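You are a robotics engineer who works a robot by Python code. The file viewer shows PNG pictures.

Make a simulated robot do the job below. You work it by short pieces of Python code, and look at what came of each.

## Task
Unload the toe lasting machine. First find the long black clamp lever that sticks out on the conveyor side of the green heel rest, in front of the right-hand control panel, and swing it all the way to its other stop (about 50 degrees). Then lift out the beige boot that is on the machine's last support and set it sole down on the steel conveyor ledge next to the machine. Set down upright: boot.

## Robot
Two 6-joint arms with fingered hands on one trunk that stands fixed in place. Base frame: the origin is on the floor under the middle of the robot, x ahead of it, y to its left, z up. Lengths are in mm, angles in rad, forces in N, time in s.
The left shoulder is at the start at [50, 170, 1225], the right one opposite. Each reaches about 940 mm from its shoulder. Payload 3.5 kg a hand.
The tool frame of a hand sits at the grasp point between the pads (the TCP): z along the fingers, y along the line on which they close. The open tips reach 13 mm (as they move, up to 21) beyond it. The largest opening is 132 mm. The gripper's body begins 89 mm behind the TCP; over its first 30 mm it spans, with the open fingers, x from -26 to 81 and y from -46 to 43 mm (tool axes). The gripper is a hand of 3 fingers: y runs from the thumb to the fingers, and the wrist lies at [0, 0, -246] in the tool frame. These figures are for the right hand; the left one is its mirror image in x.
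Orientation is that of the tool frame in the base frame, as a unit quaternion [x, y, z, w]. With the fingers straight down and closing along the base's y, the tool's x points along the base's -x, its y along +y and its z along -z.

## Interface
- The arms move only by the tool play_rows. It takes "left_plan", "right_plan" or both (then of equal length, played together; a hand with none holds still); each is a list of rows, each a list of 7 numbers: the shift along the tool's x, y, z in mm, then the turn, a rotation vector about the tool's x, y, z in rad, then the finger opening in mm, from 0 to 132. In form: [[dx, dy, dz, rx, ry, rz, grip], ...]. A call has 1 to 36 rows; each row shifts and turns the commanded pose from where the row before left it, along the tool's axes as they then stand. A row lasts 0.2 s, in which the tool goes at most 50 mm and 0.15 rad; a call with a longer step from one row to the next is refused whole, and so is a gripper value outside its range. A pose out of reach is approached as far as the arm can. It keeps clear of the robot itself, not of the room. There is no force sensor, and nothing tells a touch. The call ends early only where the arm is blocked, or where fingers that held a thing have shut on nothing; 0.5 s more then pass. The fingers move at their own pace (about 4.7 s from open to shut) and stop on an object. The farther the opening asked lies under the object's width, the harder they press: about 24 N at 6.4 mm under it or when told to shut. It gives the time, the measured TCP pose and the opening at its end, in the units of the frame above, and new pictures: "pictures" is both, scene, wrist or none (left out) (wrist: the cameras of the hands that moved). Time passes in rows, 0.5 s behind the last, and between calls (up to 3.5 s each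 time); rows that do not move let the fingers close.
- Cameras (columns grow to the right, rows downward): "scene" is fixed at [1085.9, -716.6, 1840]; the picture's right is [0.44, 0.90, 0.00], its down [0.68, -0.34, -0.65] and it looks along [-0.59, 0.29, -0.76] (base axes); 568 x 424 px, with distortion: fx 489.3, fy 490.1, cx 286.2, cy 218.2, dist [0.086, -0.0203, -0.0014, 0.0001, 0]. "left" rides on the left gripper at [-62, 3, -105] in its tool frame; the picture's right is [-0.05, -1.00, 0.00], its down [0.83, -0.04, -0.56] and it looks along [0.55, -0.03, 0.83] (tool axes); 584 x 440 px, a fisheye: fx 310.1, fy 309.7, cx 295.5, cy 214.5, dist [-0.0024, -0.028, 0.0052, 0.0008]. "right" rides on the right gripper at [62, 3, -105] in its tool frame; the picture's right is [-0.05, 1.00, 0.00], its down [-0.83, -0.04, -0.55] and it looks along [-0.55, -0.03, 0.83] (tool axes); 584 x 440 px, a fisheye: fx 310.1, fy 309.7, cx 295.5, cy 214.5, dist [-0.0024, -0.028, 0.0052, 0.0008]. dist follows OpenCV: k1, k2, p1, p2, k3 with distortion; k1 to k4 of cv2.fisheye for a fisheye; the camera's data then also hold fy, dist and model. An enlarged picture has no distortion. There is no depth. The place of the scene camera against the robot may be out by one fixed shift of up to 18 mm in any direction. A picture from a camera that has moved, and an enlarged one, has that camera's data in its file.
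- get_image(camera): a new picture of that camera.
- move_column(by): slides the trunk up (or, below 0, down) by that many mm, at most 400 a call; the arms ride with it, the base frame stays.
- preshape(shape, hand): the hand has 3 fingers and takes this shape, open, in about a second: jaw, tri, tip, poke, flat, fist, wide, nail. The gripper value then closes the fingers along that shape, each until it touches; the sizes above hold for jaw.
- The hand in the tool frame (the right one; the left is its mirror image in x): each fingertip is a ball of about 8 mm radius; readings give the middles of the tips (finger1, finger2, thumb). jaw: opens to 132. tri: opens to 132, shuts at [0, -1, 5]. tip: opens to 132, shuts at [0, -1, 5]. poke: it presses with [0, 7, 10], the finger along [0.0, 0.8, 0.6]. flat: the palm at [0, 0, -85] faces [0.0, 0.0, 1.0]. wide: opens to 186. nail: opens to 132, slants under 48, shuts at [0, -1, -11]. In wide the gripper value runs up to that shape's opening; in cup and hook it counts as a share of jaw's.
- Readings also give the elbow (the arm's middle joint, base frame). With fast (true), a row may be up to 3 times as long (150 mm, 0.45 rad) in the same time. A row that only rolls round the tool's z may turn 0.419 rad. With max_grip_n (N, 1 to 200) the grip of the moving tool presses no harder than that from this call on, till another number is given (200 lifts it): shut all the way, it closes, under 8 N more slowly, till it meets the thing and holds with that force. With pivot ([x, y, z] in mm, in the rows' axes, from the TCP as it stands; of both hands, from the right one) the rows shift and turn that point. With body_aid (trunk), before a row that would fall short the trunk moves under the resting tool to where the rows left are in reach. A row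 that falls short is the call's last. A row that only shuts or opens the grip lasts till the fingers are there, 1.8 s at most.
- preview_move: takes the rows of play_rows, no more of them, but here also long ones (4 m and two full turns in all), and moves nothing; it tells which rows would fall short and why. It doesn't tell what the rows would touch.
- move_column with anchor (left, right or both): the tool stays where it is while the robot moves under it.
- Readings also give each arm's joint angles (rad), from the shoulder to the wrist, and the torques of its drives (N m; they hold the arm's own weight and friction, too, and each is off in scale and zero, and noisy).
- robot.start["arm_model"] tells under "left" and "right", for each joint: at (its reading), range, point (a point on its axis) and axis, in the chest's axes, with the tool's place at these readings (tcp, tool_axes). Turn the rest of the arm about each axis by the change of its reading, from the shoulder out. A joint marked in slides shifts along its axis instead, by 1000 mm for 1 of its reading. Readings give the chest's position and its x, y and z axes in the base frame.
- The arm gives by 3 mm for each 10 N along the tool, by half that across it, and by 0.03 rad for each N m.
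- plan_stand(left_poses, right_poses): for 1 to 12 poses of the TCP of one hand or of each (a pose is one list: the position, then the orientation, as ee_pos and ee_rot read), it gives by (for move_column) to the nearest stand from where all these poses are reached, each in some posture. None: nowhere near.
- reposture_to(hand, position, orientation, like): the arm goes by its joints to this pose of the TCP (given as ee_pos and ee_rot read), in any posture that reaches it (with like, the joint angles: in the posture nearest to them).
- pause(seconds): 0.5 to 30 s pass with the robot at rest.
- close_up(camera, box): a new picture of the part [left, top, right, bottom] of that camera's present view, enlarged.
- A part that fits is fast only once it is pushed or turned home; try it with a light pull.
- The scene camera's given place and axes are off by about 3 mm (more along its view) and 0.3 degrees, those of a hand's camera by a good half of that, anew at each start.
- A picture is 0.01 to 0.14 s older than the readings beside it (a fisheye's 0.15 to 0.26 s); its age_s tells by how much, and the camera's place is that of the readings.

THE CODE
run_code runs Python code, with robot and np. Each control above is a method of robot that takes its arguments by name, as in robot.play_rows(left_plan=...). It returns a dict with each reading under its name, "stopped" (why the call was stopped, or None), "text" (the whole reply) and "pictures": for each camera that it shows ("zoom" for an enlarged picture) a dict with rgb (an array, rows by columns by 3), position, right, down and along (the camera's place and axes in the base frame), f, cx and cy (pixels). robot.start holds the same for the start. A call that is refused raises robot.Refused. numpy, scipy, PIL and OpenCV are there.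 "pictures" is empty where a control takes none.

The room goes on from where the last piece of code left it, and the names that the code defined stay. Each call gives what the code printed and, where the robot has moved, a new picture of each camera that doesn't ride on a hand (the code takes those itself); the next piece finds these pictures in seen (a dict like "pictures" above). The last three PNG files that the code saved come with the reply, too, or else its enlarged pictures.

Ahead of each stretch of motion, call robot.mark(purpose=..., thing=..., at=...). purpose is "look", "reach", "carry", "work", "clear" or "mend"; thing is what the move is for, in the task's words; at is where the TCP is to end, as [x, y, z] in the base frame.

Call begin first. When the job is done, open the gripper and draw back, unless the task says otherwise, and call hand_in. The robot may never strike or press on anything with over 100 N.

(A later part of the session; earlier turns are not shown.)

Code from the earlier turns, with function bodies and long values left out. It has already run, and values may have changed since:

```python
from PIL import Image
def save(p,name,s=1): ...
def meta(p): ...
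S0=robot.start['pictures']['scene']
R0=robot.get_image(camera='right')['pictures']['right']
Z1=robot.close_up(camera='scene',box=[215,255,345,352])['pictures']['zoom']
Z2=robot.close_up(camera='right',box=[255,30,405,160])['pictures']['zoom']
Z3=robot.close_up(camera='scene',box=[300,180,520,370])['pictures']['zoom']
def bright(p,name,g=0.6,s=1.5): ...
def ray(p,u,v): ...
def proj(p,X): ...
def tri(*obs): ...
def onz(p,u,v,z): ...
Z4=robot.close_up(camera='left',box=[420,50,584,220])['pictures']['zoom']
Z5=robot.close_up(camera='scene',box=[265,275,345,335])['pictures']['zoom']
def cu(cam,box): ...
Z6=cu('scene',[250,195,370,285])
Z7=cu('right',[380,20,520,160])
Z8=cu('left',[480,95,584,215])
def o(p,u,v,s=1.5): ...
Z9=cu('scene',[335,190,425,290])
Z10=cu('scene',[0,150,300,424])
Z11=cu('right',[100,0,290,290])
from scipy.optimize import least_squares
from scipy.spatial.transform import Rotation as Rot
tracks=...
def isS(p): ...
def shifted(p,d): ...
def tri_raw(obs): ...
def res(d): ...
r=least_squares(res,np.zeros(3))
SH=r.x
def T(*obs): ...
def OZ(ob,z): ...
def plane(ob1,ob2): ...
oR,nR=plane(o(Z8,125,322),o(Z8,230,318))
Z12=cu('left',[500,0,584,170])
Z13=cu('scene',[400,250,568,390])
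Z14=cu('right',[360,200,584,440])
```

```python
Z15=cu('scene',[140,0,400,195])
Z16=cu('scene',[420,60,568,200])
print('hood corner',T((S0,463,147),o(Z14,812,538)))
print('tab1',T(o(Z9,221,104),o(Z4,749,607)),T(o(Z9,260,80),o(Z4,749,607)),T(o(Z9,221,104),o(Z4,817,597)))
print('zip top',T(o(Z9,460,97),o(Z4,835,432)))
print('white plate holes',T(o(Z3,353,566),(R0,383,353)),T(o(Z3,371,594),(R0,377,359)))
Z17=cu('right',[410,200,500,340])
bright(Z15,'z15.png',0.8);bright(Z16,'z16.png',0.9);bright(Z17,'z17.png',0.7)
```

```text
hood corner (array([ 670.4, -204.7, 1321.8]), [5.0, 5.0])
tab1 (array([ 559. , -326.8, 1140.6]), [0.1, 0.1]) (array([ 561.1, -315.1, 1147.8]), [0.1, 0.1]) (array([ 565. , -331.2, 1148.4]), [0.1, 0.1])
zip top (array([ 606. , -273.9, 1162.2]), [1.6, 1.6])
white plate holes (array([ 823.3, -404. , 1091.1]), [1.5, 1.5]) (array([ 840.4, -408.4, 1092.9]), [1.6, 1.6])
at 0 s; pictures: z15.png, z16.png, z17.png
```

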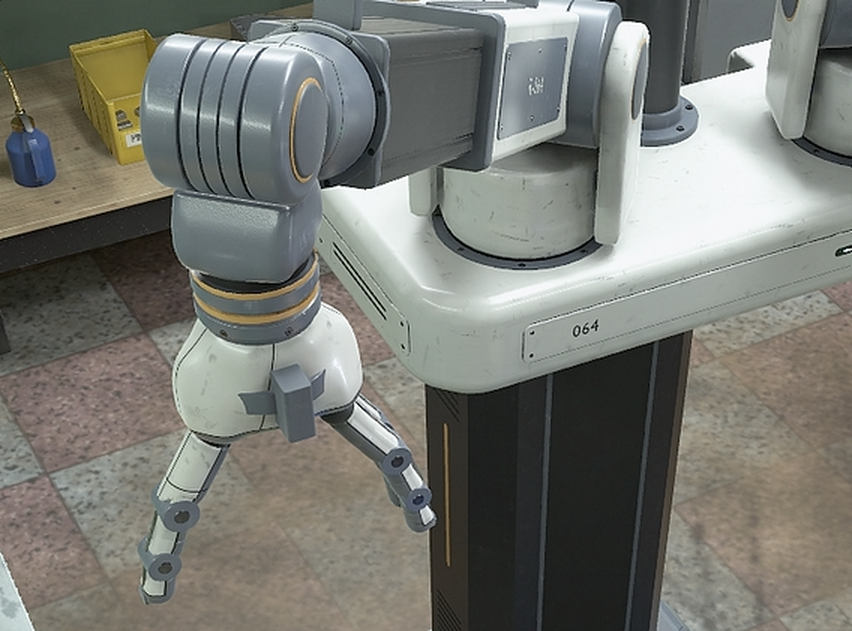

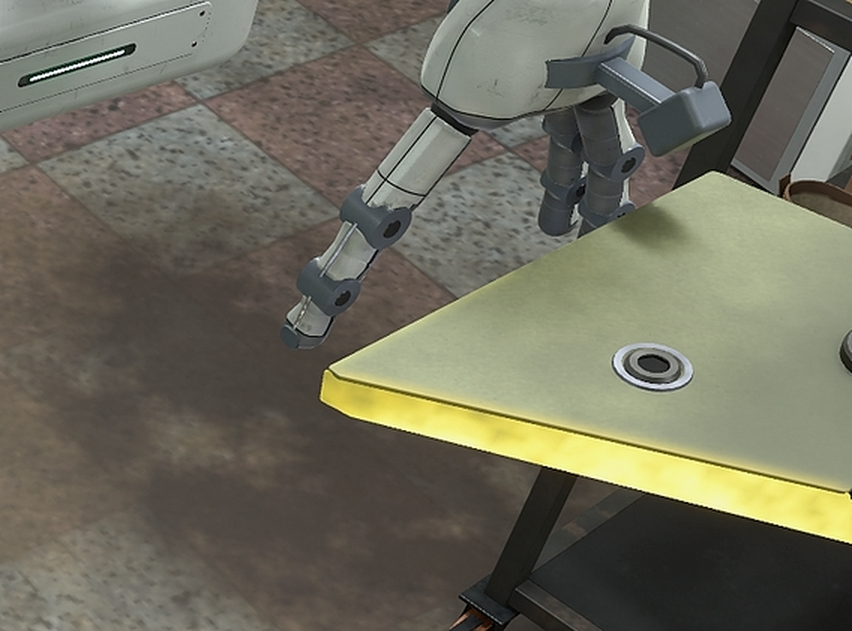

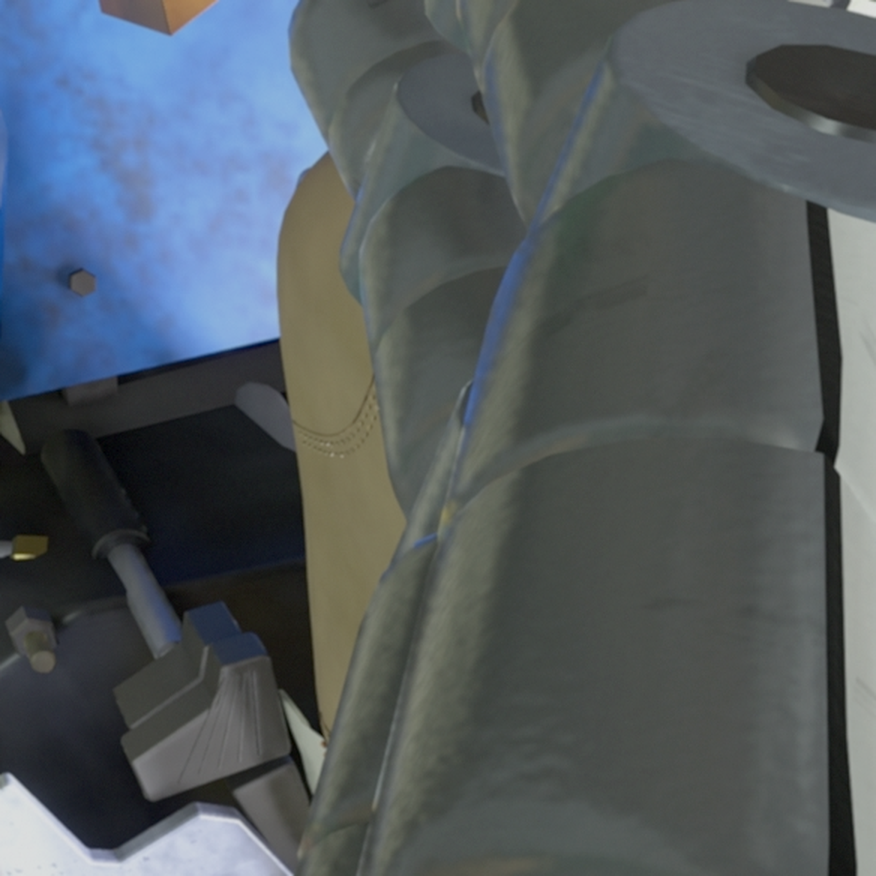

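```python
from scipy.spatial.transform import Slerp, RotationSpline
from scipy.interpolate import CubicSpline, PchipInterpolator
np.set_printoptions(suppress=True,precision=3)
def U(v): v=np.array(v,float); return v/np.linalg.norm(v)
def frame(z,x):
    z=U(z); x=U(np.array(x)-z*(z@np.array(x))); return Rot.from_matrix(np.stack([x,np.cross(z,x),z],1))
SHO=np.array([49.3,-169.6,1225.])
def ik(p,R):
    M=R.as_matrix(); w=np.array(p)-246*M[:,2]; a=w-SHO; d=np.linalg.norm(a); a=a/d
    az=np.arctan2(a[1],a[0]); el=np.arcsin(a[2]); bend=np.arccos(a@M[:,2])
    left=np.array([-np.sin(az),np.cos(az),0]); n=U(np.cross(a,M[:,2]))
    q5=np.arctan2(np.cross(left,n)@a,left@n); q7=np.arctan2(np.cross(n,M[:,0])@M[:,2],n@M[:,0])
    return dict(w=w.round(0),d=round(d),az=round(np.degrees(az)),el=round(np.degrees(el)),q5=round(q5,2),bend=round(bend,2),q7=round(q7,2))
cur=dict(p=np.array(robot.start['right_ee_pos'],float),R=Rot.from_quat(robot.start['right_ee_rot']),g=132.)
print(ik(cur['p'],cur['R']))
def path(wps,vmax=35,wmax=0.12,nmin=1,start=None):
    st=start or cur
    P=np.array([st['p']]+[w[0] for w in wps],float); Rs=Rot.concatenate([st['R']]+[w[1] for w in wps]); G=np.array([st['g']]+[w[2] for w in wps],float)
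    seg=[max(np.linalg.norm(P[i+1]-P[i])/vmax,(Rs[i].inv()*Rs[i+1]).magnitude()/wmax,1e-3) for i in range(len(wps))]
    t=np.concatenate([[0],np.cumsum(seg)]); n=max(nmin,int(np.ceil(t[-1]))+2)
    wv=np.minimum(1,np.minimum(np.arange(1,n+1),np.arange(n,0,-1))/3.); ts=np.minimum(np.cumsum(wv)/wv.sum()*t[-1],t[-1])
    if len(wps)>1: ps=PchipInterpolator(t,P)(ts)
    else: ps=P[0]+np.outer(ts/t[-1],P[1]-P[0])
    rs=Slerp(t,Rs)(ts); gs=np.interp(ts,t,G)
    return [(ps[i],rs[i],gs[i]) for i in range(n)]
def torows(poses):
    p,R=cur['p'],cur['R']; rows=[]
    for q,Q,g in poses:
        rows.append([float(x) for x in list(R.inv().apply(q-p))+list((R.inv()*Q).as_rotvec())+[g]]); p,R=q,Q
    return rows
LOG=[]
def play(poses,pictures='wrist',**kw):
    r=robot.play_rows(right_plan=torows(poses),pictures=pictures,**kw); LOG.append(r)
    p=np.array(r['right_ee_pos'],float); R=Rot.from_quat(r['right_ee_rot'])
    cur.update(p=np.array(poses[-1][0],float),R=poses[-1][1],g=float(poses[-1][2]))
    print('stopped',r['stopped'],'t',r['time'],'pos',p,'err',p-cur['p'],'roterr',(R*cur['R'].inv()).as_rotvec(),'open',r['right_opening'])
    print(' q',r['right_joint angles'],'tau',r['right_joint torques'],'tips',r['right_fingertips'],'chest',r['chest position'])
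    if r['stopped']: cur.update(p=p,R=R); print(r['text'])
    return r
HK=np.array([454.,-541,832.5])
def lev_R(tilt,az):
    t=np.radians(tilt);a=np.radians(az)
    return frame([np.sin(t)*np.cos(a),np.sin(t)*np.sin(a),-np.cos(t)],[-np.sin(a),np.cos(a),0])
Rg=lev_R(48,12)
pre=HK-65*Rg.as_matrix()[:,2]
Rmid=Slerp([0,1],Rot.concatenate([cur['R'],lev_R(32,12)]))(0.62)
pp=path([(np.array([385,-565,1050.]),Rmid,60),(pre,Rg,48)],vmax=35,wmax=0.11)
for p,R,g in pp: print(p.round(0),round(g),ik(p,R),'cam',(p+R.apply([80,0,-105])).round(0),'f',(p+R.apply([0,g/2+30,5])).round(0))
print(robot.preview_move(right_plan=torows(pp))['text'])
```

```text
{'w': array([ 451., -520., 1477.]), 'd': 590, 'az': -41, 'el': 25, 'q5': np.float64(0.0), 'bend': np.float64(2.01), 'q7': np.float64(-2.29)}
[ 447. -523. 1225.] 129 {'w': array([ 444., -526., 1471.]), 'd': 586, 'az': -42, 'el': 25, 'q5': np.float64(0.02), 'bend': np.float64(2.0), 'q7': np.float64(-2.26)} cam [ 366. -522. 1329.] f [ 450. -429. 1221.]
[ 438. -529. 1212.] 124 {'w': array([ 430., -537., 1458.]), 'd': 579, 'az': -44, 'el': 24, 'q5': np.float64(0.05), 'bend': np.float64(1.99), 'q7': np.float64(-2.22)} cam [ 355. -525. 1315.] f [ 447. -438. 1211.]
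[ 426. -538. 1193.] 115 {'w': array([ 410., -553., 1438.]), 'd': 568, 'az': -47, 'el': 22, 'q5': np.float64(0.1), 'bend': np.float64(1.96), 'q7': np.float64(-2.16)} cam [ 341. -529. 1293.] f [ 443. -452. 1194.]
[ 415. -545. 1173.] 107 {'w': array([ 390., -567., 1416.]), 'd': 557, 'az': -49, 'el': 20, 'q5': np.float64(0.14), 'bend': np.float64(1.92), 'q7': np.float64(-2.09)} cam [ 328. -531. 1271.] f [ 439. -465. 1177.]
[ 405. -551. 1152.] 98 {'w': array([ 372., -579., 1394.]), 'd': 548, 'az': -52, 'el': 18, 'q5': np.float64(0.19), 'bend': np.float64(1.88), 'q7': np.float64(-2.03)} cam [ 317. -532. 1248.] f [ 435. -478. 1159.]
[ 397. -557. 1130.] 90 {'w': array([ 355., -589., 1370.]), 'd': 538, 'az': -54, 'el': 16, 'q5': np.float64(0.23), 'bend': np.float64(1.84), 'q7': np.float64(-1.96)} cam [ 309. -532. 1225.] f [ 432. -491. 1140.]
[ 391. -561. 1108.] 81 {'w': array([ 339., -596., 1345.]), 'd': 529, 'az': -56, 'el': 13, 'q5': np.float64(0.27), 'bend': np.float64(1.79), 'q7': np.float64(-1.9)} cam [ 303. -531. 1201.] f [ 430. -502. 1120.]
[ 387. -563. 1085.] 73 {'w': array([ 325., -602., 1319.]), 'd': 521, 'az': -57, 'el': 10, 'q5': np.float64(0.31), 'bend': np.float64(1.74), 'q7': np.float64(-1.84)} cam [ 300. -529. 1177.] f [ 428. -513. 1099.]
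[ 385. -565. 1061.] 64 {'w': array([ 312., -604., 1293.]), 'd': 513, 'az': -59, 'el': 8, 'q5': np.float64(0.35), 'bend': np.float64(1.68), 'q7': np.float64(-1.77)} cam [ 299. -525. 1152.] f [ 427. -522. 1077.]
[ 385. -565. 1037.] 59 {'w': array([ 298., -607., 1264.]), 'd': 505, 'az': -60, 'el': 4, 'q5': np.float64(0.4), 'bend': np.float64(1.62), 'q7': np.float64(-1.73)} cam [ 298. -521. 1126.] f [ 428. -528. 1055.]
[ 386. -565. 1013.] 57 {'w': array([ 282., -610., 1231.]), 'd': 498, 'az': -62, 'el': 1, 'q5': np.float64(0.48), 'bend': np.float64(1.55), 'q7': np.float64(-1.71)} cam [ 297. -518. 1098.] f [ 430. -532. 1034.]
[ 387. -564.  987.] 55 {'w': array([ 267., -611., 1196.]), 'd': 493, 'az': -64, 'el': -3, 'q5': np.float64(0.55), 'bend': np.float64(1.48), 'q7': np.float64(-1.7)} cam [ 297. -515. 1069.] f [ 431. -536. 1012.]
[ 390. -562.  960.] 54 {'w': array([ 254., -609., 1160.]), 'd': 489, 'az': -65, 'el': -8, 'q5': np.float64(0.63), 'bend': np.float64(1.4), 'q7': np.float64(-1.7)} cam [ 298. -510. 1039.] f [ 434. -539.  989.]
[ 394. -559.  933.] 52 {'w': array([ 243., -605., 1121.]), 'd': 488, 'az': -66, 'el': -12, 'q5': np.float64(0.72), 'bend': np.float64(1.33), 'q7': np.float64(-1.7)} cam [ 301. -504. 1009.] f [ 436. -541.  965.]
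[ 400. -556.  905.] 50 {'w': array([ 234., -599., 1082.]), 'd': 489, 'az': -67, 'el': -17, 'q5': np.float64(0.81), 'bend': np.float64(1.25), 'q7': np.float64(-1.72)} cam [ 306. -497.  978.] f [ 440. -543.  939.]
[ 404. -553.  886.] 49 {'w': array([ 230., -593., 1054.]), 'd': 490, 'az': -67, 'el': -20, 'q5': np.float64(0.87), 'bend': np.float64(1.2), 'q7': np.float64(-1.73)} cam [ 311. -492.  957.] f [ 444. -543.  922.]
[ 407. -551.  876.] 48 {'w': array([ 228., -589., 1041.]), 'd': 492, 'az': -67, 'el': -22, 'q5': np.float64(0.91), 'bend': np.float64(1.18), 'q7': np.float64(-1.74)} cam [ 314. -489.  946.] f [ 446. -543.  913.]
every row is in reach
right fingertips at the last pose, as now bent (base frame): [[457.0, -530.0, 926.0], [462.0, -553.0, 925.0], [361.0, -562.0, 816.0]]
at 0 s; pictures: scene
```

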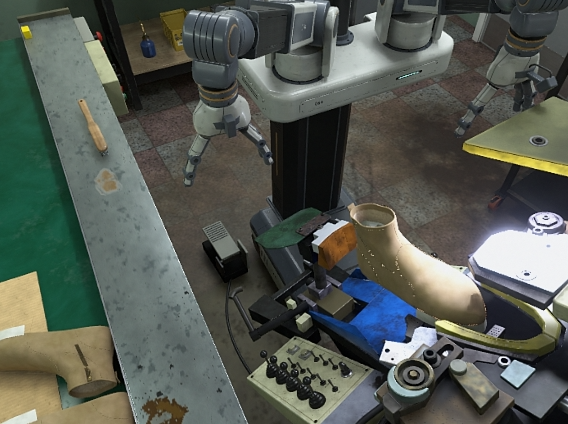

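```python
robot.mark(purpose='reach',thing='black clamp lever',at=[float(x) for x in HK])
r=play(pp)
R1=r['pictures']['right']
Z18=cu('right',[200,60,420,280])
Z19=cu('scene',[170,220,345,352])
bright(R1,'r1.png',0.7,2);bright(Z18,'z18.png',0.6);bright(Z19,'z19.png',0.7)
```

```text
stopped None t 4.5 pos [ 406.9 -552.4  874.9] err [ 0.149 -1.357 -1.093] roterr [-0.     0.001  0.003] open 48.0
 q [1.162, 1.182, 0.0, 0.082, 0.904, -1.175, -1.738] tau [-0.68, 9.59, -1.12, -8.77, 0.63, 0.0, 0.29] tips [[12.2, 32.2, 4.9], [-11.8, 32.4, 5.2], [0.3, -32.9, 4.2]] chest [-7.3, 7.1, 1225.7]
at 4 s; pictures: scene, r1.png, z18.png, z19.png
```

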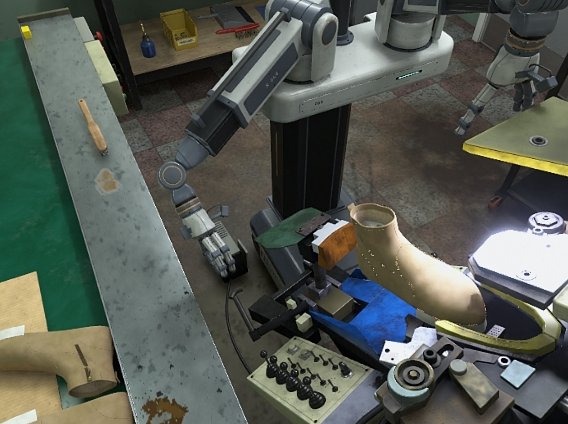

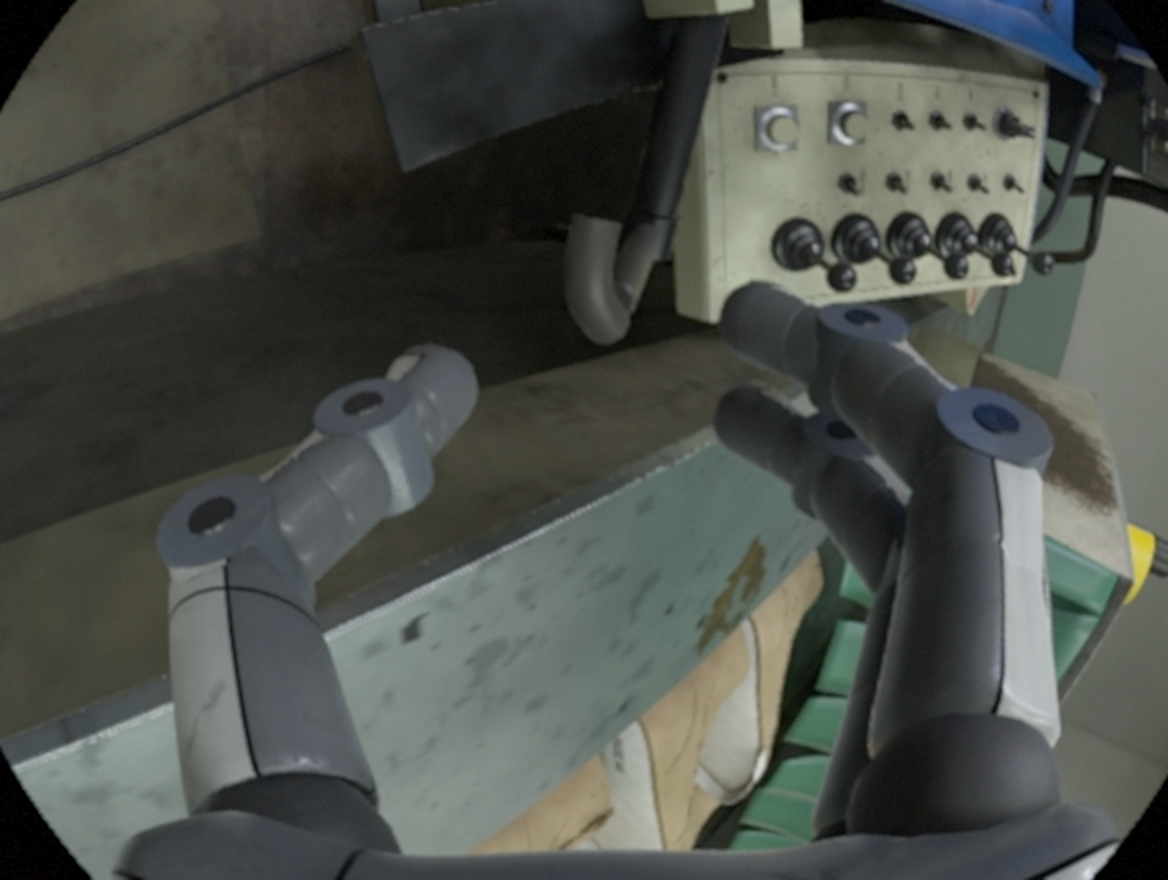

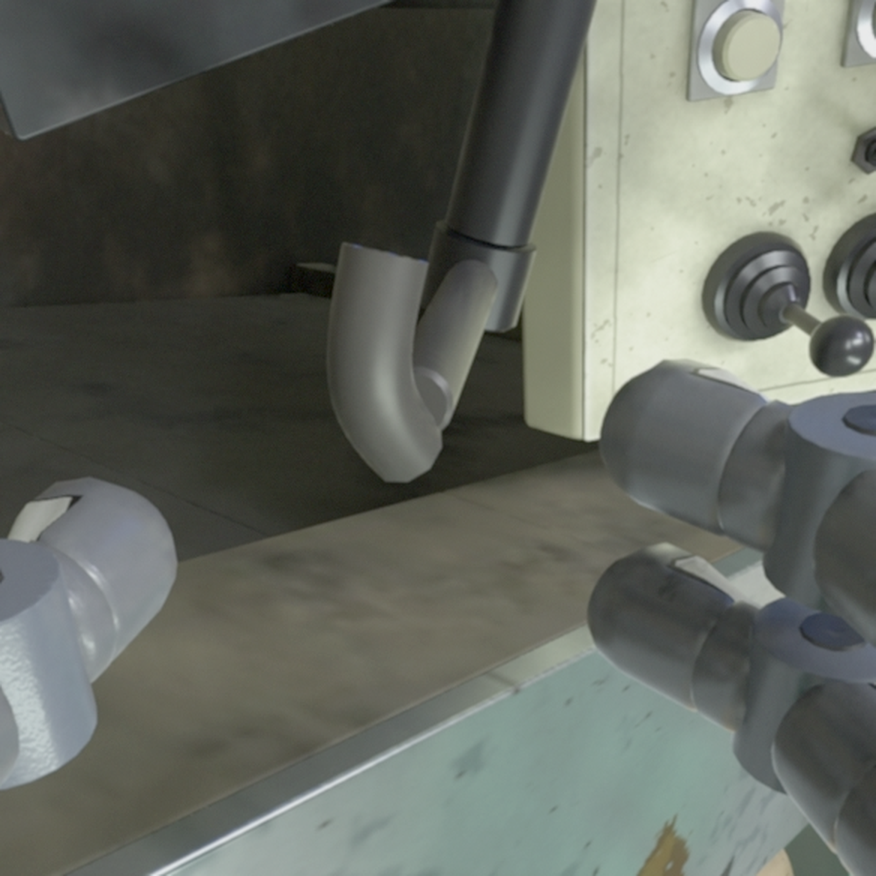

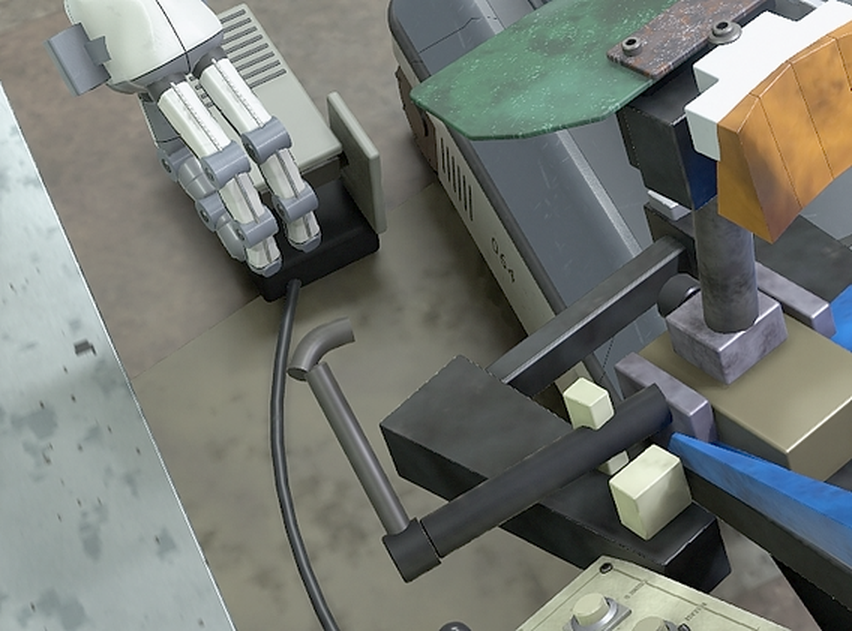

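```python
print('hookend',T(o(Z1,177,219),o(Z2,225,349),o(Z18,385,262)))
print('hookstart',T(o(Z1,104,280),o(Z2,116,399),o(Z18,402,443)))
print('hookmid',T(o(Z1,134,236),o(Z2,165,352)))
print('rodtop',T(o(Z1,130,272),o(Z2,146,405),o(Z18,418,400)))
print('blk1',T(o(Z1,218,349),o(Z2,251,308),o(Z18,19,138)))
print('ring',T(o(Z1,285,503),o(Z2,226,632),o(Z18,488,252)))
Z20=cu('right',[270,0,430,90])
bright(Z20,'z20.png',0.55)
```

```text
hookend (array([ 449.7, -523.4,  834.8]), [0.5, 1.0, 0.8])
hookstart (array([ 461.4, -556.2,  832.5]), [0.9, 0.4, 1.4])
hookmid (array([ 449.1, -540.5,  833.4]), [0.2, 0.2])
rodtop (array([ 463.2, -547.4,  833.9]), [0.1, 0.1, 0.3])
blk1 (array([ 449.5, -513.6,  733.5]), [0.5, 0.8, 0.4])
ring (array([ 547.3, -528. ,  784.2]), [2.0, 0.6, 2.1])
at 4 s; pictures: z20.png
```

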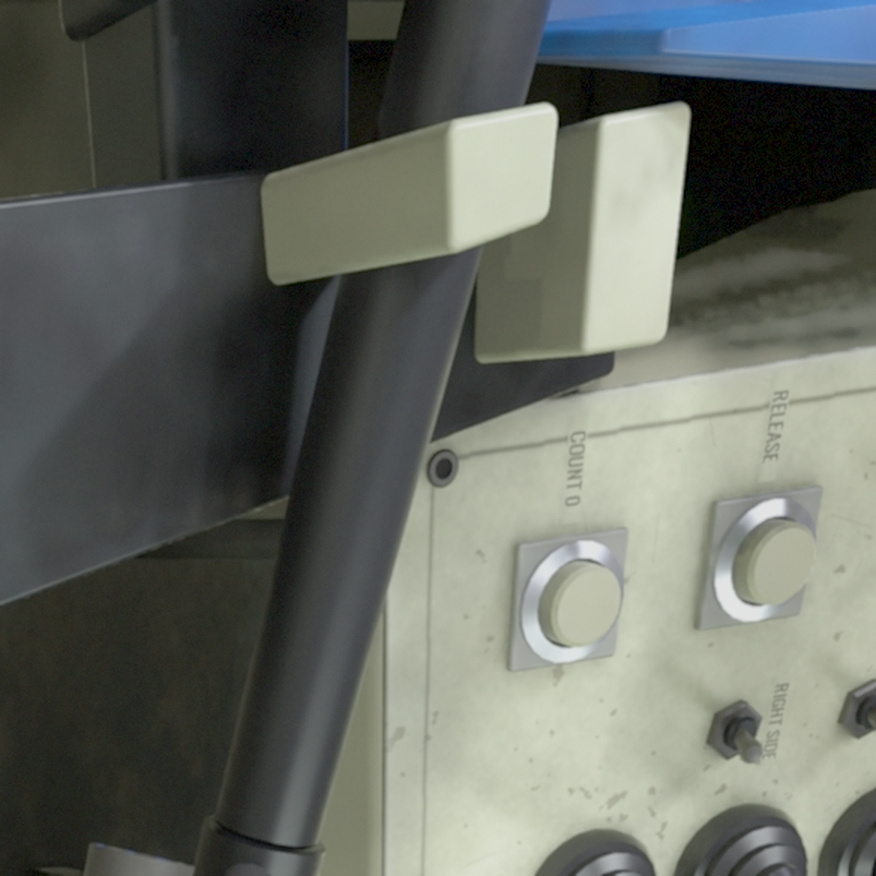

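```python
G0=HK-1.5*Rg.as_matrix()[:,2]+np.array([0,1,1.])
pp=path([(G0,Rg,30)],vmax=22)
pp+=[(G0,Rg,0)]
r=play(pp,max_grip_n=20)
R2=r['pictures']['right']
BOXS=[205,255,325,345]; BOXR=[180,20,440,280]
A0s=cu('scene',BOXS); A0r=cu('right',BOXR)
bright(A0s,'a.png',0.65);bright(A0r,'b.png',0.65)
```

```text
stopped None t 7.5 pos [ 455.  -541.5  831.4] err [ 2.09  -1.268 -3.104] roterr [-0.     0.001  0.003] open 14.5
 q [1.065, 1.115, 0.0, 0.11, 0.946, -1.063, -1.737] tau [-0.24, 10.4, -1.09, -11.49, 0.51, -0.1, 0.22] tips [[11.9, 10.6, 5.4], [-12.3, 15.9, 3.9], [-0.1, -15.6, 3.1]] chest [-7.0, 7.0, 1225.6]
at 8 s; pictures: scene, a.png, b.png
```

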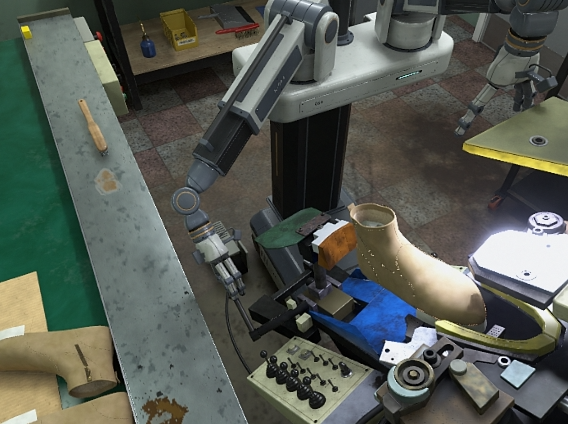

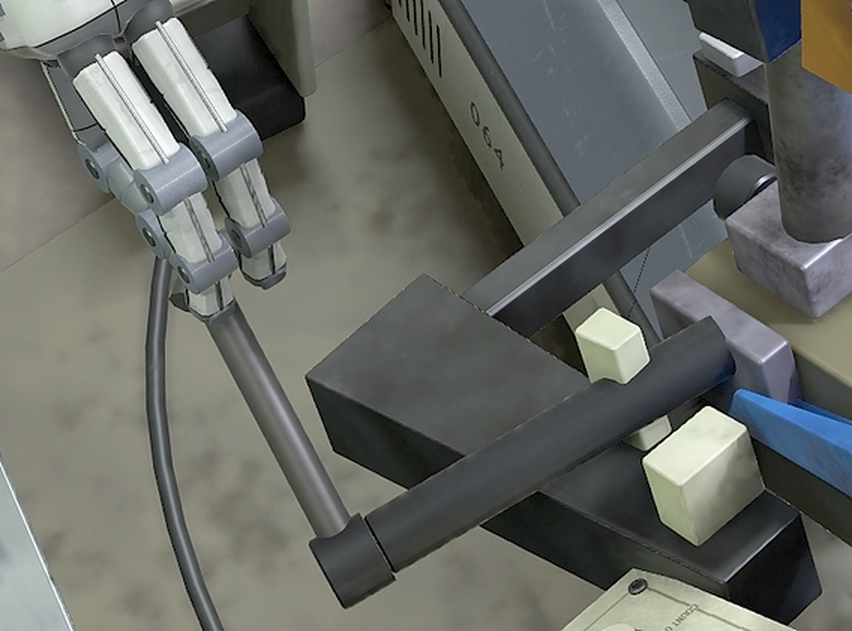

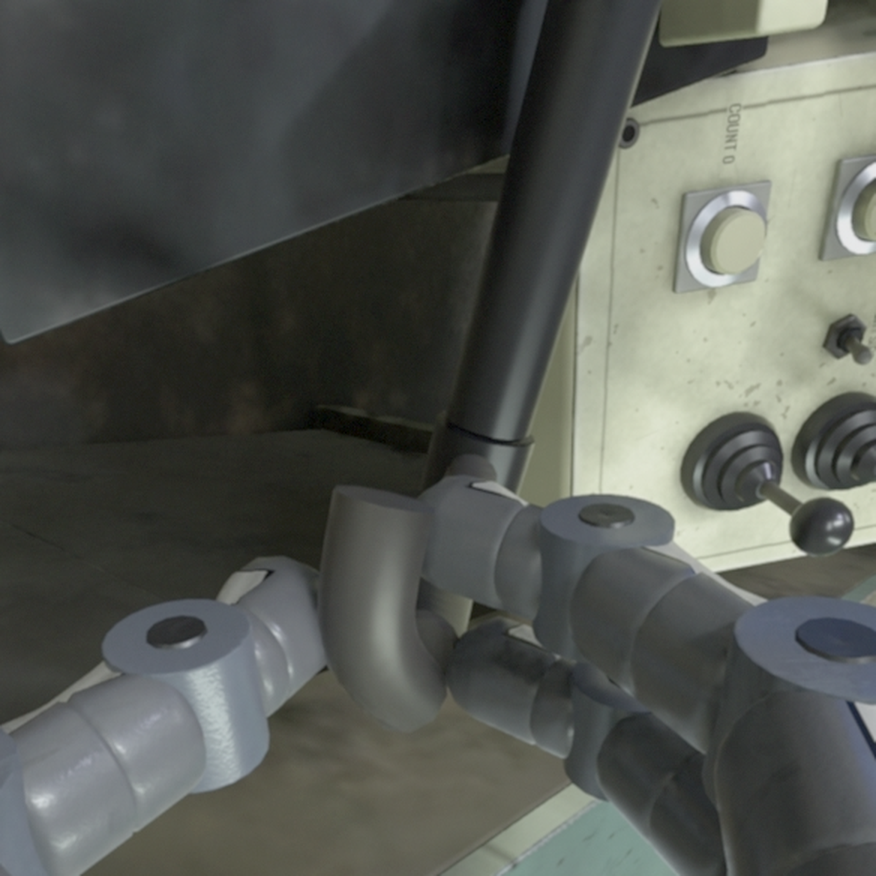

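```python
AX=U([-0.036,0.987,0.155]); C0=np.array([548,-537,782.])
tan=U(np.cross(AX,HK-C0)); print(tan)
tgt=G0+8*tan+1.5*Rg.as_matrix()[:,2]
robot.mark(purpose='work',thing='black clamp lever',at=[float(x) for x in tgt])
r=play(path([(tgt,Rg,0)],vmax=5))
A1s=cu('scene',BOXS); A1r=cu('right',BOXR)
def ana(a,b,name,g=0.65):
    x=np.asarray(a['rgb']).mean(2);y=np.asarray(b['rgb']).mean(2); bright({'rgb':np.stack([x,y,y],2)},name,g)
ana(A0s,A1s,'a.png');bright(A1r,'b.png',0.65)
```

```text
[ 0.474 -0.12   0.872]
stopped None t 8.7 pos [ 459.8 -542.8  837. ] err [ 2.01  -1.842 -3.48 ] roterr [-0.     0.003 -0.   ] open 13.7
 q [1.056, 1.127, 0.0, 0.11, 0.941, -1.063, -1.721] tau [-0.71, 13.85, -0.99, -12.95, 1.48, -0.24, 0.25] tips [[11.9, 9.0, 2.9], [-11.8, 14.0, 4.2], [-0.1, -15.6, 3.1]] chest [-6.9, 5.5, 1225.6]
at 9 s; pictures: scene, a.png, b.png
```

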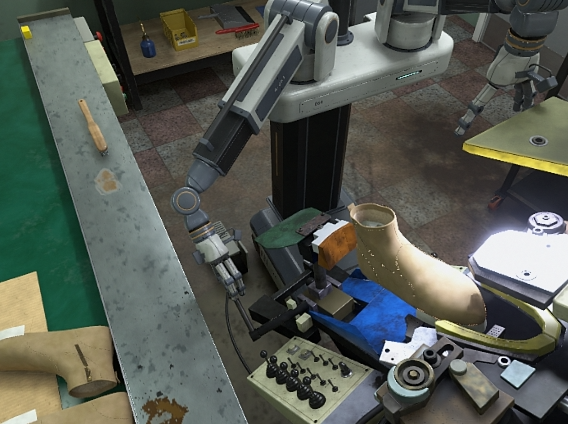

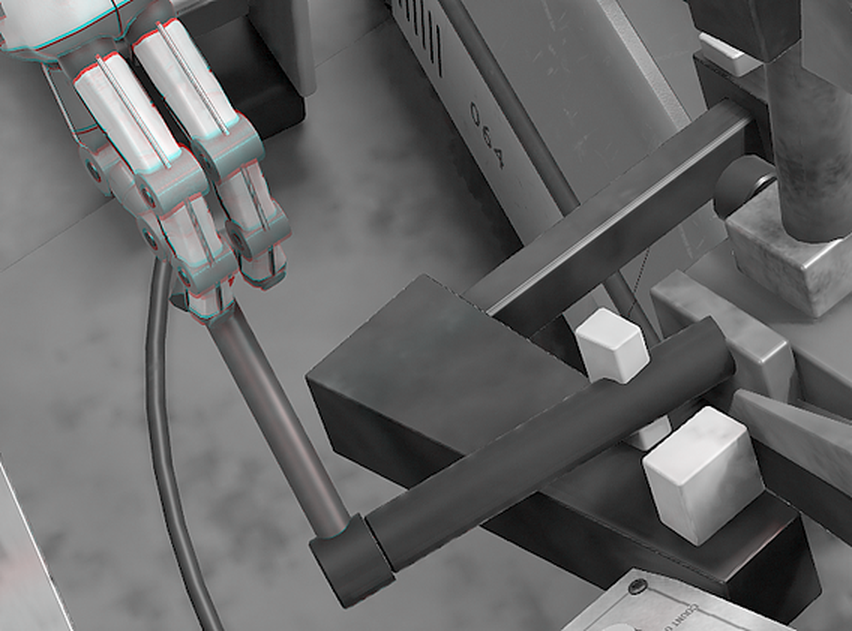

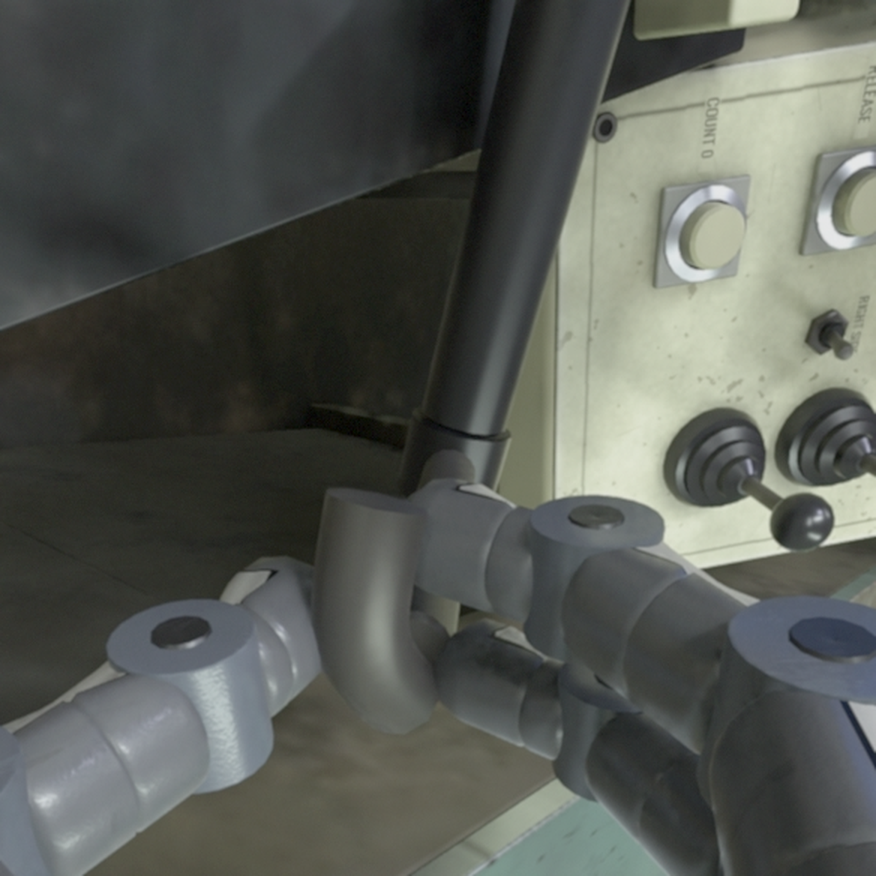

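```python
print(meta(A0r));print(meta(A1r))
print('ring0',T(o(A0s,378,544),o(A0r,489,441)),'ring1',T(o(A1s,378,544),o(A1r,466,435)))
print('screw0',T(o(A0s,638,587),o(A0r,629,133)),'screw1',T(o(A1s,638,587),o(A1r,605,127)))
print('hs0',T(o(A0s,186,302),o(A0r,400,682)),'hs1',T(o(A1s,187,302),o(A1r,392,686)))
print(proj(A0r,[449.7,-523.4,834.8])*1.5, proj(A1r,[449.7,-523.4,834.8])*1.5)
for d in (2,3,4): print(d,proj(A1r,C0+Rot.from_rotvec(AX*np.radians(d)).apply(np.array([449.7,-523.4,834.8])-C0))*1.5)
```

```text
{'position': array([ 367.2, -497.1,  905.4]), 'right': array([0.666, 0.089, 0.741]), 'down': array([-0.258, -0.904,  0.341]), 'along': array([ 0.7  , -0.418, -0.579]), 'f': 548.5, 'cx': 253.5, 'cy': 450.6, 'age_s': 0.202}
{'position': array([ 373.7, -498.2,  910.5]), 'right': array([0.666, 0.092, 0.74 ]), 'down': array([-0.256, -0.904,  0.343]), 'along': array([ 0.7  , -0.417, -0.579]), 'f': 548.5, 'cx': 253.5, 'cy': 450.6, 'age_s': 0.202}
ring0 (array([ 548.1, -527.5,  784. ]), [0.6, 0.6]) ring1 (array([ 549. , -527.5,  785.6]), [0.4, 0.4])
screw0 (array([ 599. , -453.6,  779.7]), [1.0, 1.0]) screw1 (array([ 599.4, -453.9,  780.5]), [0.9, 0.9])
hs0 (array([ 461.6, -555. ,  831.1]), [1.8, 1.8]) hs1 (array([ 465.3, -555.6,  836.9]), [1.8, 1.8])
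[[382.676 514.006]] [[321.377 503.09 ]]
2 [[349.021 510.744]]
3 [[363.036 514.475]]
4 [[377.16  518.136]]
at 9 s; pictures: none, as the robot has not moved
```

```python
GP=np.array([[425.3,-327.3,1006.2],[420,-350,1002],[447.5,-480.2,998.9],[495.3,-472.4,1017.7],[520.5,-419.9,1030.7]])
GPs=np.concatenate([np.linspace(GP[i],GP[i+1],30) for i in range(4)])
G1=G0+1.5*Rg.as_matrix()[:,2]
def arc(deg,lean=10,k=0.85):
    Q=Rot.from_rotvec(AX*np.radians(deg)); p=C0+Q.apply(G1-C0)
    e=max(0,deg-4.2)
    R=Rot.from_rotvec(AX*np.radians(k*e))*Rg*Rot.from_rotvec([0,np.radians(lean*min(1,e/28)),0])
    return p,R,0.
for d in range(4,60,5):
    p,R,_=arc(d); c=p+R.apply([70,3,-116]); k=ik(p,R)
    arm=np.linspace(SHO,k['w'],60)
    print(d,p.round(0),c.round(0),'cam clr',round(np.linalg.norm(GPs-c,axis=1).min()-22),'arm',round(np.linalg.norm(GPs[:,None]-arm,axis=2).min()),k)
```

```text
4 [ 458. -541.  840.] [ 361. -490.  920.] cam clr 96 arm 195 {'w': array([ 279., -579., 1004.]), 'd': 519, 'az': -61, 'el': -25, 'q5': np.float64(0.95), 'bend': np.float64(1.06), 'q7': np.float64(-1.73)}
9 [ 463. -542.  847.] [ 371. -495.  935.] cam clr 79 arm 186 {'w': array([ 298., -588., 1024.]), 'd': 527, 'az': -59, 'el': -22, 'q5': np.float64(0.85), 'bend': np.float64(1.12), 'q7': np.float64(-1.63)}
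14 [ 469. -543.  854.] [ 383. -501.  950.] cam clr 62 arm 178 {'w': array([ 320., -598., 1042.]), 'd': 539, 'az': -58, 'el': -20, 'q5': np.float64(0.75), 'bend': np.float64(1.18), 'q7': np.float64(-1.53)}
19 [ 476. -544.  861.] [ 396. -507.  964.] cam clr 46 arm 172 {'w': array([ 344., -607., 1059.]), 'd': 553, 'az': -56, 'el': -18, 'q5': np.float64(0.67), 'bend': np.float64(1.24), 'q7': np.float64(-1.45)}
24 [ 483. -544.  867.] [ 410. -512.  977.] cam clr 32 arm 168 {'w': array([ 369., -616., 1073.]), 'd': 570, 'az': -54, 'el': -16, 'q5': np.float64(0.6), 'bend': np.float64(1.31), 'q7': np.float64(-1.38)}
29 [ 491. -545.  872.] [ 426. -517.  988.] cam clr 22 arm 165 {'w': array([ 395., -624., 1084.]), 'd': 588, 'az': -53, 'el': -14, 'q5': np.float64(0.54), 'bend': np.float64(1.39), 'q7': np.float64(-1.31)}
34 [ 499. -545.  877.] [ 443. -520.  998.] cam clr 18 arm 163 {'w': array([ 421., -630., 1095.]), 'd': 606, 'az': -51, 'el': -12, 'q5': np.float64(0.48), 'bend': np.float64(1.45), 'q7': np.float64(-1.25)}
39 [ 507. -545.  881.] [ 460. -521. 1005.] cam clr 20 arm 159 {'w': array([ 447., -630., 1104.]), 'd': 621, 'az': -49, 'el': -11, 'q5': np.float64(0.42), 'bend': np.float64(1.49), 'q7': np.float64(-1.19)}
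44 [ 516. -546.  884.] [ 478. -521. 1012.] cam clr 23 arm 157 {'w': array([ 473., -631., 1111.]), 'd': 637, 'az': -47, 'el': -10, 'q5': np.float64(0.37), 'bend': np.float64(1.54), 'q7': np.float64(-1.14)}
49 [ 525. -546.  886.] [ 496. -521. 1016.] cam clr 26 arm 154 {'w': array([ 500., -630., 1116.]), 'd': 654, 'az': -46, 'el': -10, 'q5': np.float64(0.32), 'bend': np.float64(1.59), 'q7': np.float64(-1.09)}
54 [ 534. -546.  888.] [ 514. -521. 1020.] cam clr 30 arm 151 {'w': array([ 527., -630., 1119.]), 'd': 672, 'az': -44, 'el': -9, 'q5': np.float64(0.27), 'bend': np.float64(1.64), 'q7': np.float64(-1.05)}
59 [ 543. -545.  889.] [ 533. -521. 1022.] cam clr 40 arm 145 {'w': array([ 554., -629., 1120.]), 'd': 691, 'az': -42, 'el': -9, 'q5': np.float64(0.23), 'bend': np.float64(1.69), 'q7': np.float64(-1.01)}
at 9 s; pictures: none, as the robot has not moved
```

```python
robot.mark(purpose='work',thing='black clamp lever',at=[float(x) for x in arc(52)[0]])
r=play([arc(d) for d in [6,9,13,17,21,25,29,33,37,41,44]])
A2s=cu('scene',BOXS); A2r=cu('right',BOXR)
from PIL import ImageDraw
LV=np.array([[449.7,-523.4,834.8],[449.1,-540.5,833.4],[461.4,-556.2,832.5],[463.2,-547.4,833.9],[539.5,-539.1,789.6],[547.3,-528,784.2]])
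def lev(d): return C0+Rot.from_rotvec(AX*np.radians(d)).apply(LV-C0)
def over(p,pts,name,g=0.65,s=1.5,rad=3):
    im=Image.fromarray(((np.asarray(p['rgb'])/255.)**g*255).astype(np.uint8)); im=im.resize((int(im.width*s),int(im.height*s)),Image.LANCZOS); dr=ImageDraw.Draw(im)
    for P,c in zip(pts,['red','lime','cyan','yellow']):
        for u,v in (proj(shifted(p,SH),P)+.5)*s-.5: dr.ellipse([u-rad,v-rad,u+rad,v+rad],fill=c)
    im.save(name)
over(A2s,[lev(44)],'a.png');over(A2r,[lev(44)],'b.png')
```

```text
stopped None t 11.4 pos [ 515.7 -548.6  878.2] err [-0.239 -2.936 -5.752] roterr [-0.003  0.001 -0.001] open 12.8
 q [0.831, 1.379, 0.0, 0.227, 0.365, -1.532, -1.147] tau [-2.95, 17.18, -1.03, -9.13, 1.8, -1.26, 0.26] tips [[11.9, 9.9, 4.5], [-11.8, 14.0, 4.2], [-0.1, -15.6, 3.1]] chest [-5.7, 5.3, 1224.4]
at 11 s; pictures: scene, a.png, b.png
```

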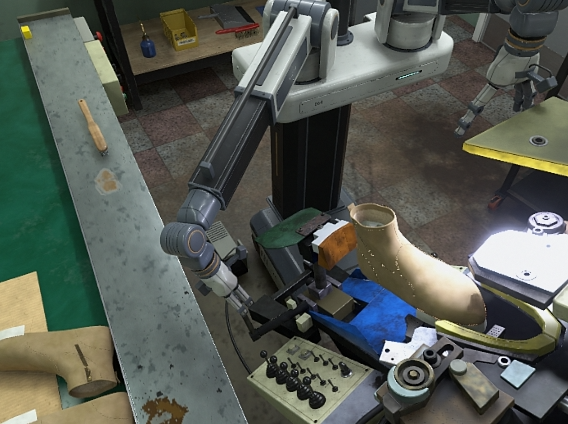

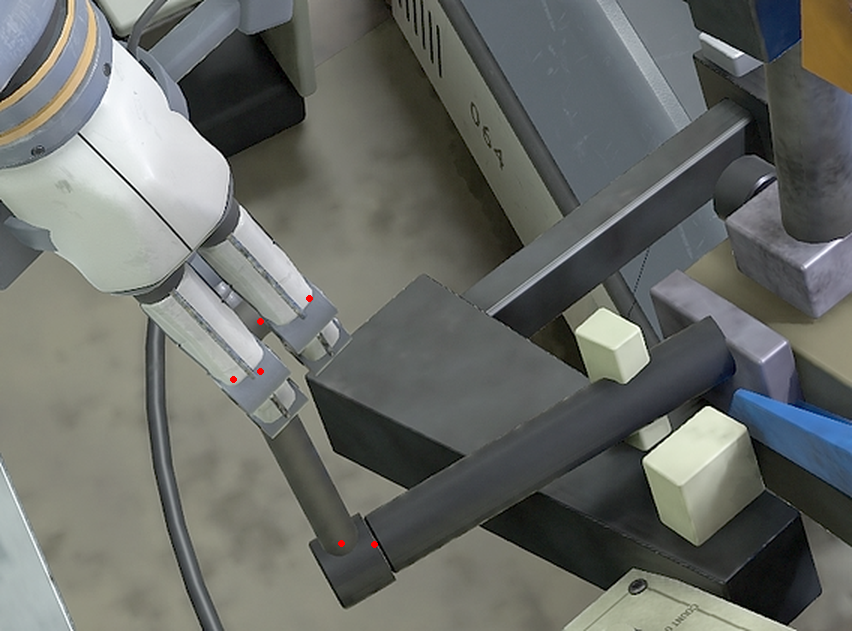

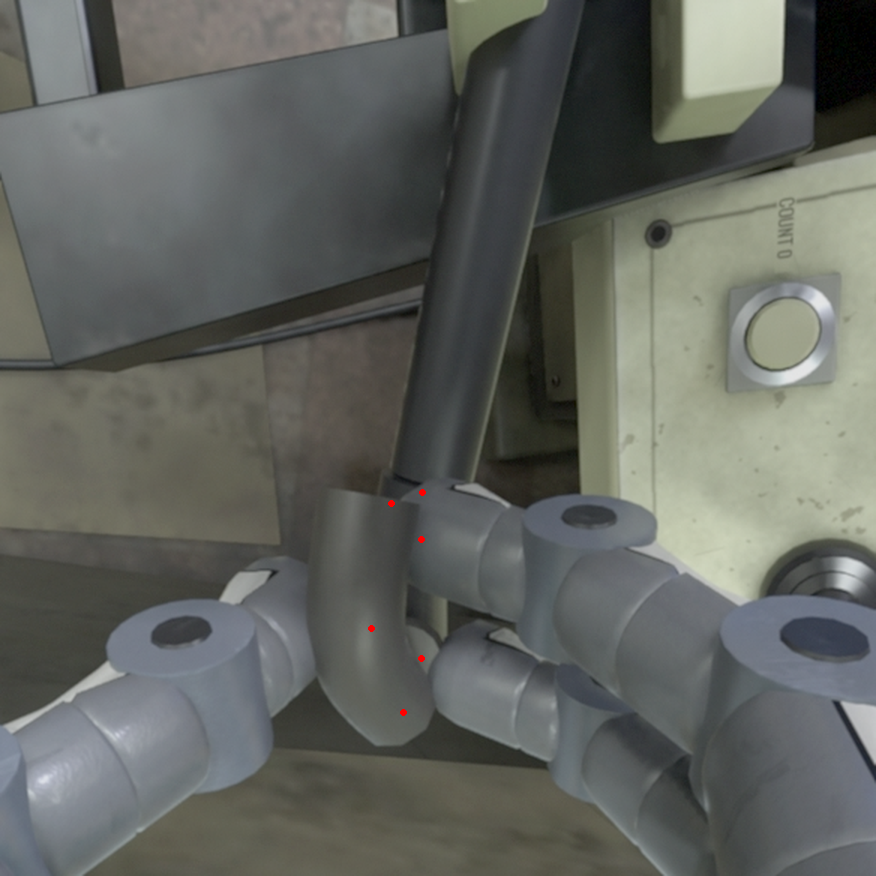

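```python
def arc2(d):
    p,R,g=arc(d); w=min(1,(d-44)/6)
    return p+w*np.array([0.3,-1.2,-1.5]),R,g
r=play([arc2(d) for d in [46,48.5,51,52.5,54]])
A3s=cu('scene',BOXS); A3r=cu('right',BOXR)
over(A3s,[lev(50)],'a.png');over(A3r,[lev(48)[:3],lev(50)[:3],lev(52)[:3],lev(54)[:3]],'b.png')
```

```text
stopped None t 12.7 pos [ 532.7 -548.5  883.3] err [-1.733 -1.668 -3.174] roterr [ 0.001 -0.001 -0.002] open 12.7
 q [0.773, 1.398, 0.0, 0.262, 0.269, -1.632, -1.058] tau [-4.21, 19.59, -0.92, -0.56, 2.01, 0.36, 0.27] tips [[12.2, 7.3, 5.4], [-11.8, 13.0, 3.1], [-0.1, -15.6, 3.1]] chest [-7.0, 6.0, 1225.0]
at 13 s; pictures: scene, a.png, b.png
```

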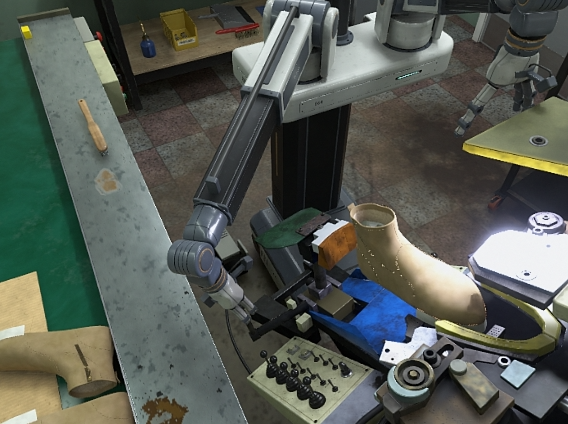

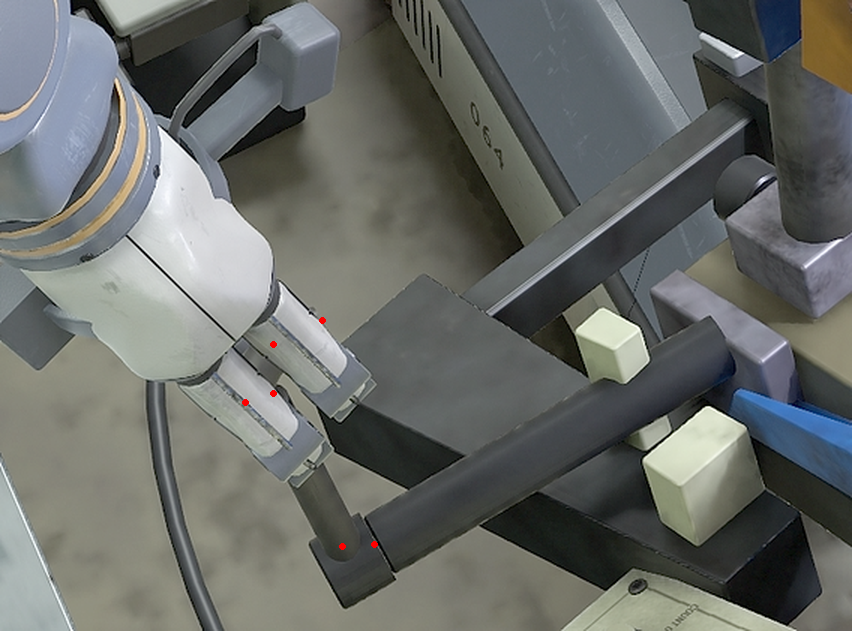

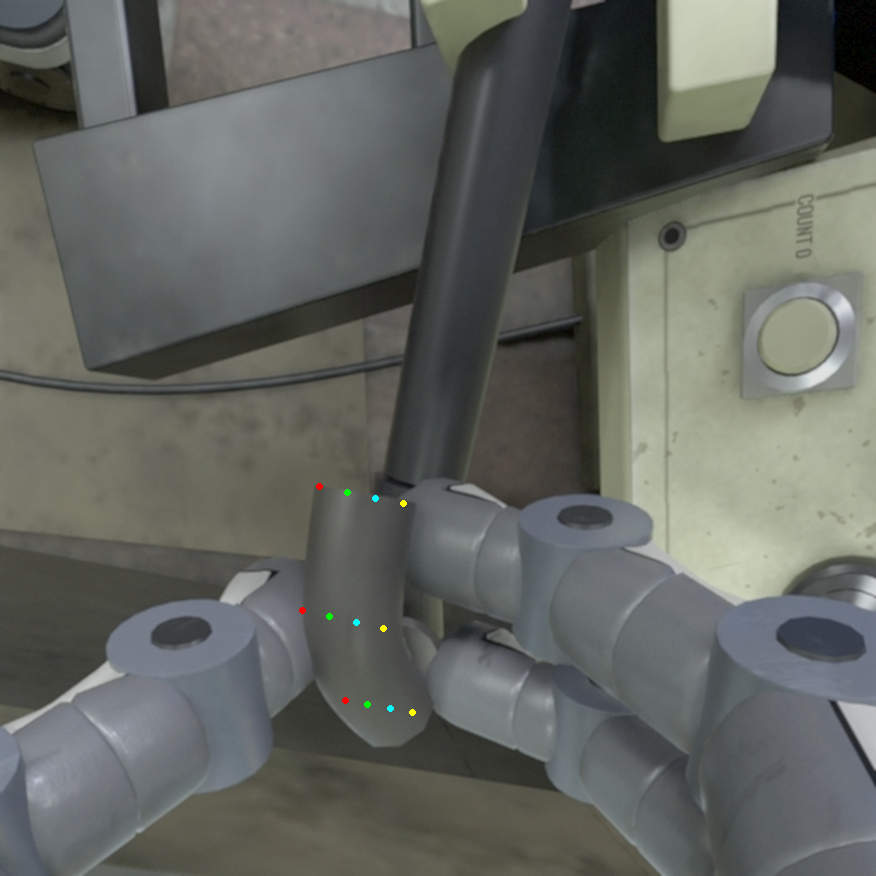

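```python
r=play([(arc2(d)[0],arc2(54)[1],0.) for d in [55.3,56.5]])
A4s=cu('scene',BOXS); A4r=cu('right',BOXR)
ana(A3s,A4s,'a.png');over(A4r,[lev(50)[:3],lev(52)[:3],lev(54)[:3],lev(56)[:3]],'b.png')
```

```text
stopped None t 13.5 pos [ 533.3 -548.5  882.9] err [-5.768 -1.757 -4.085] roterr [ 0.001  0.003 -0.001] open 13.8
 q [0.77, 1.398, 0.0, 0.264, 0.269, -1.634, -1.054] tau [-6.67, 22.36, -1.26, 3.53, 3.1, 1.25, 0.27] tips [[12.1, 6.8, 3.6], [-12.6, 12.6, 3.3], [-0.1, -16.1, 2.2]] chest [-7.5, 5.8, 1225.0]
at 14 s; pictures: scene, a.png, b.png
```

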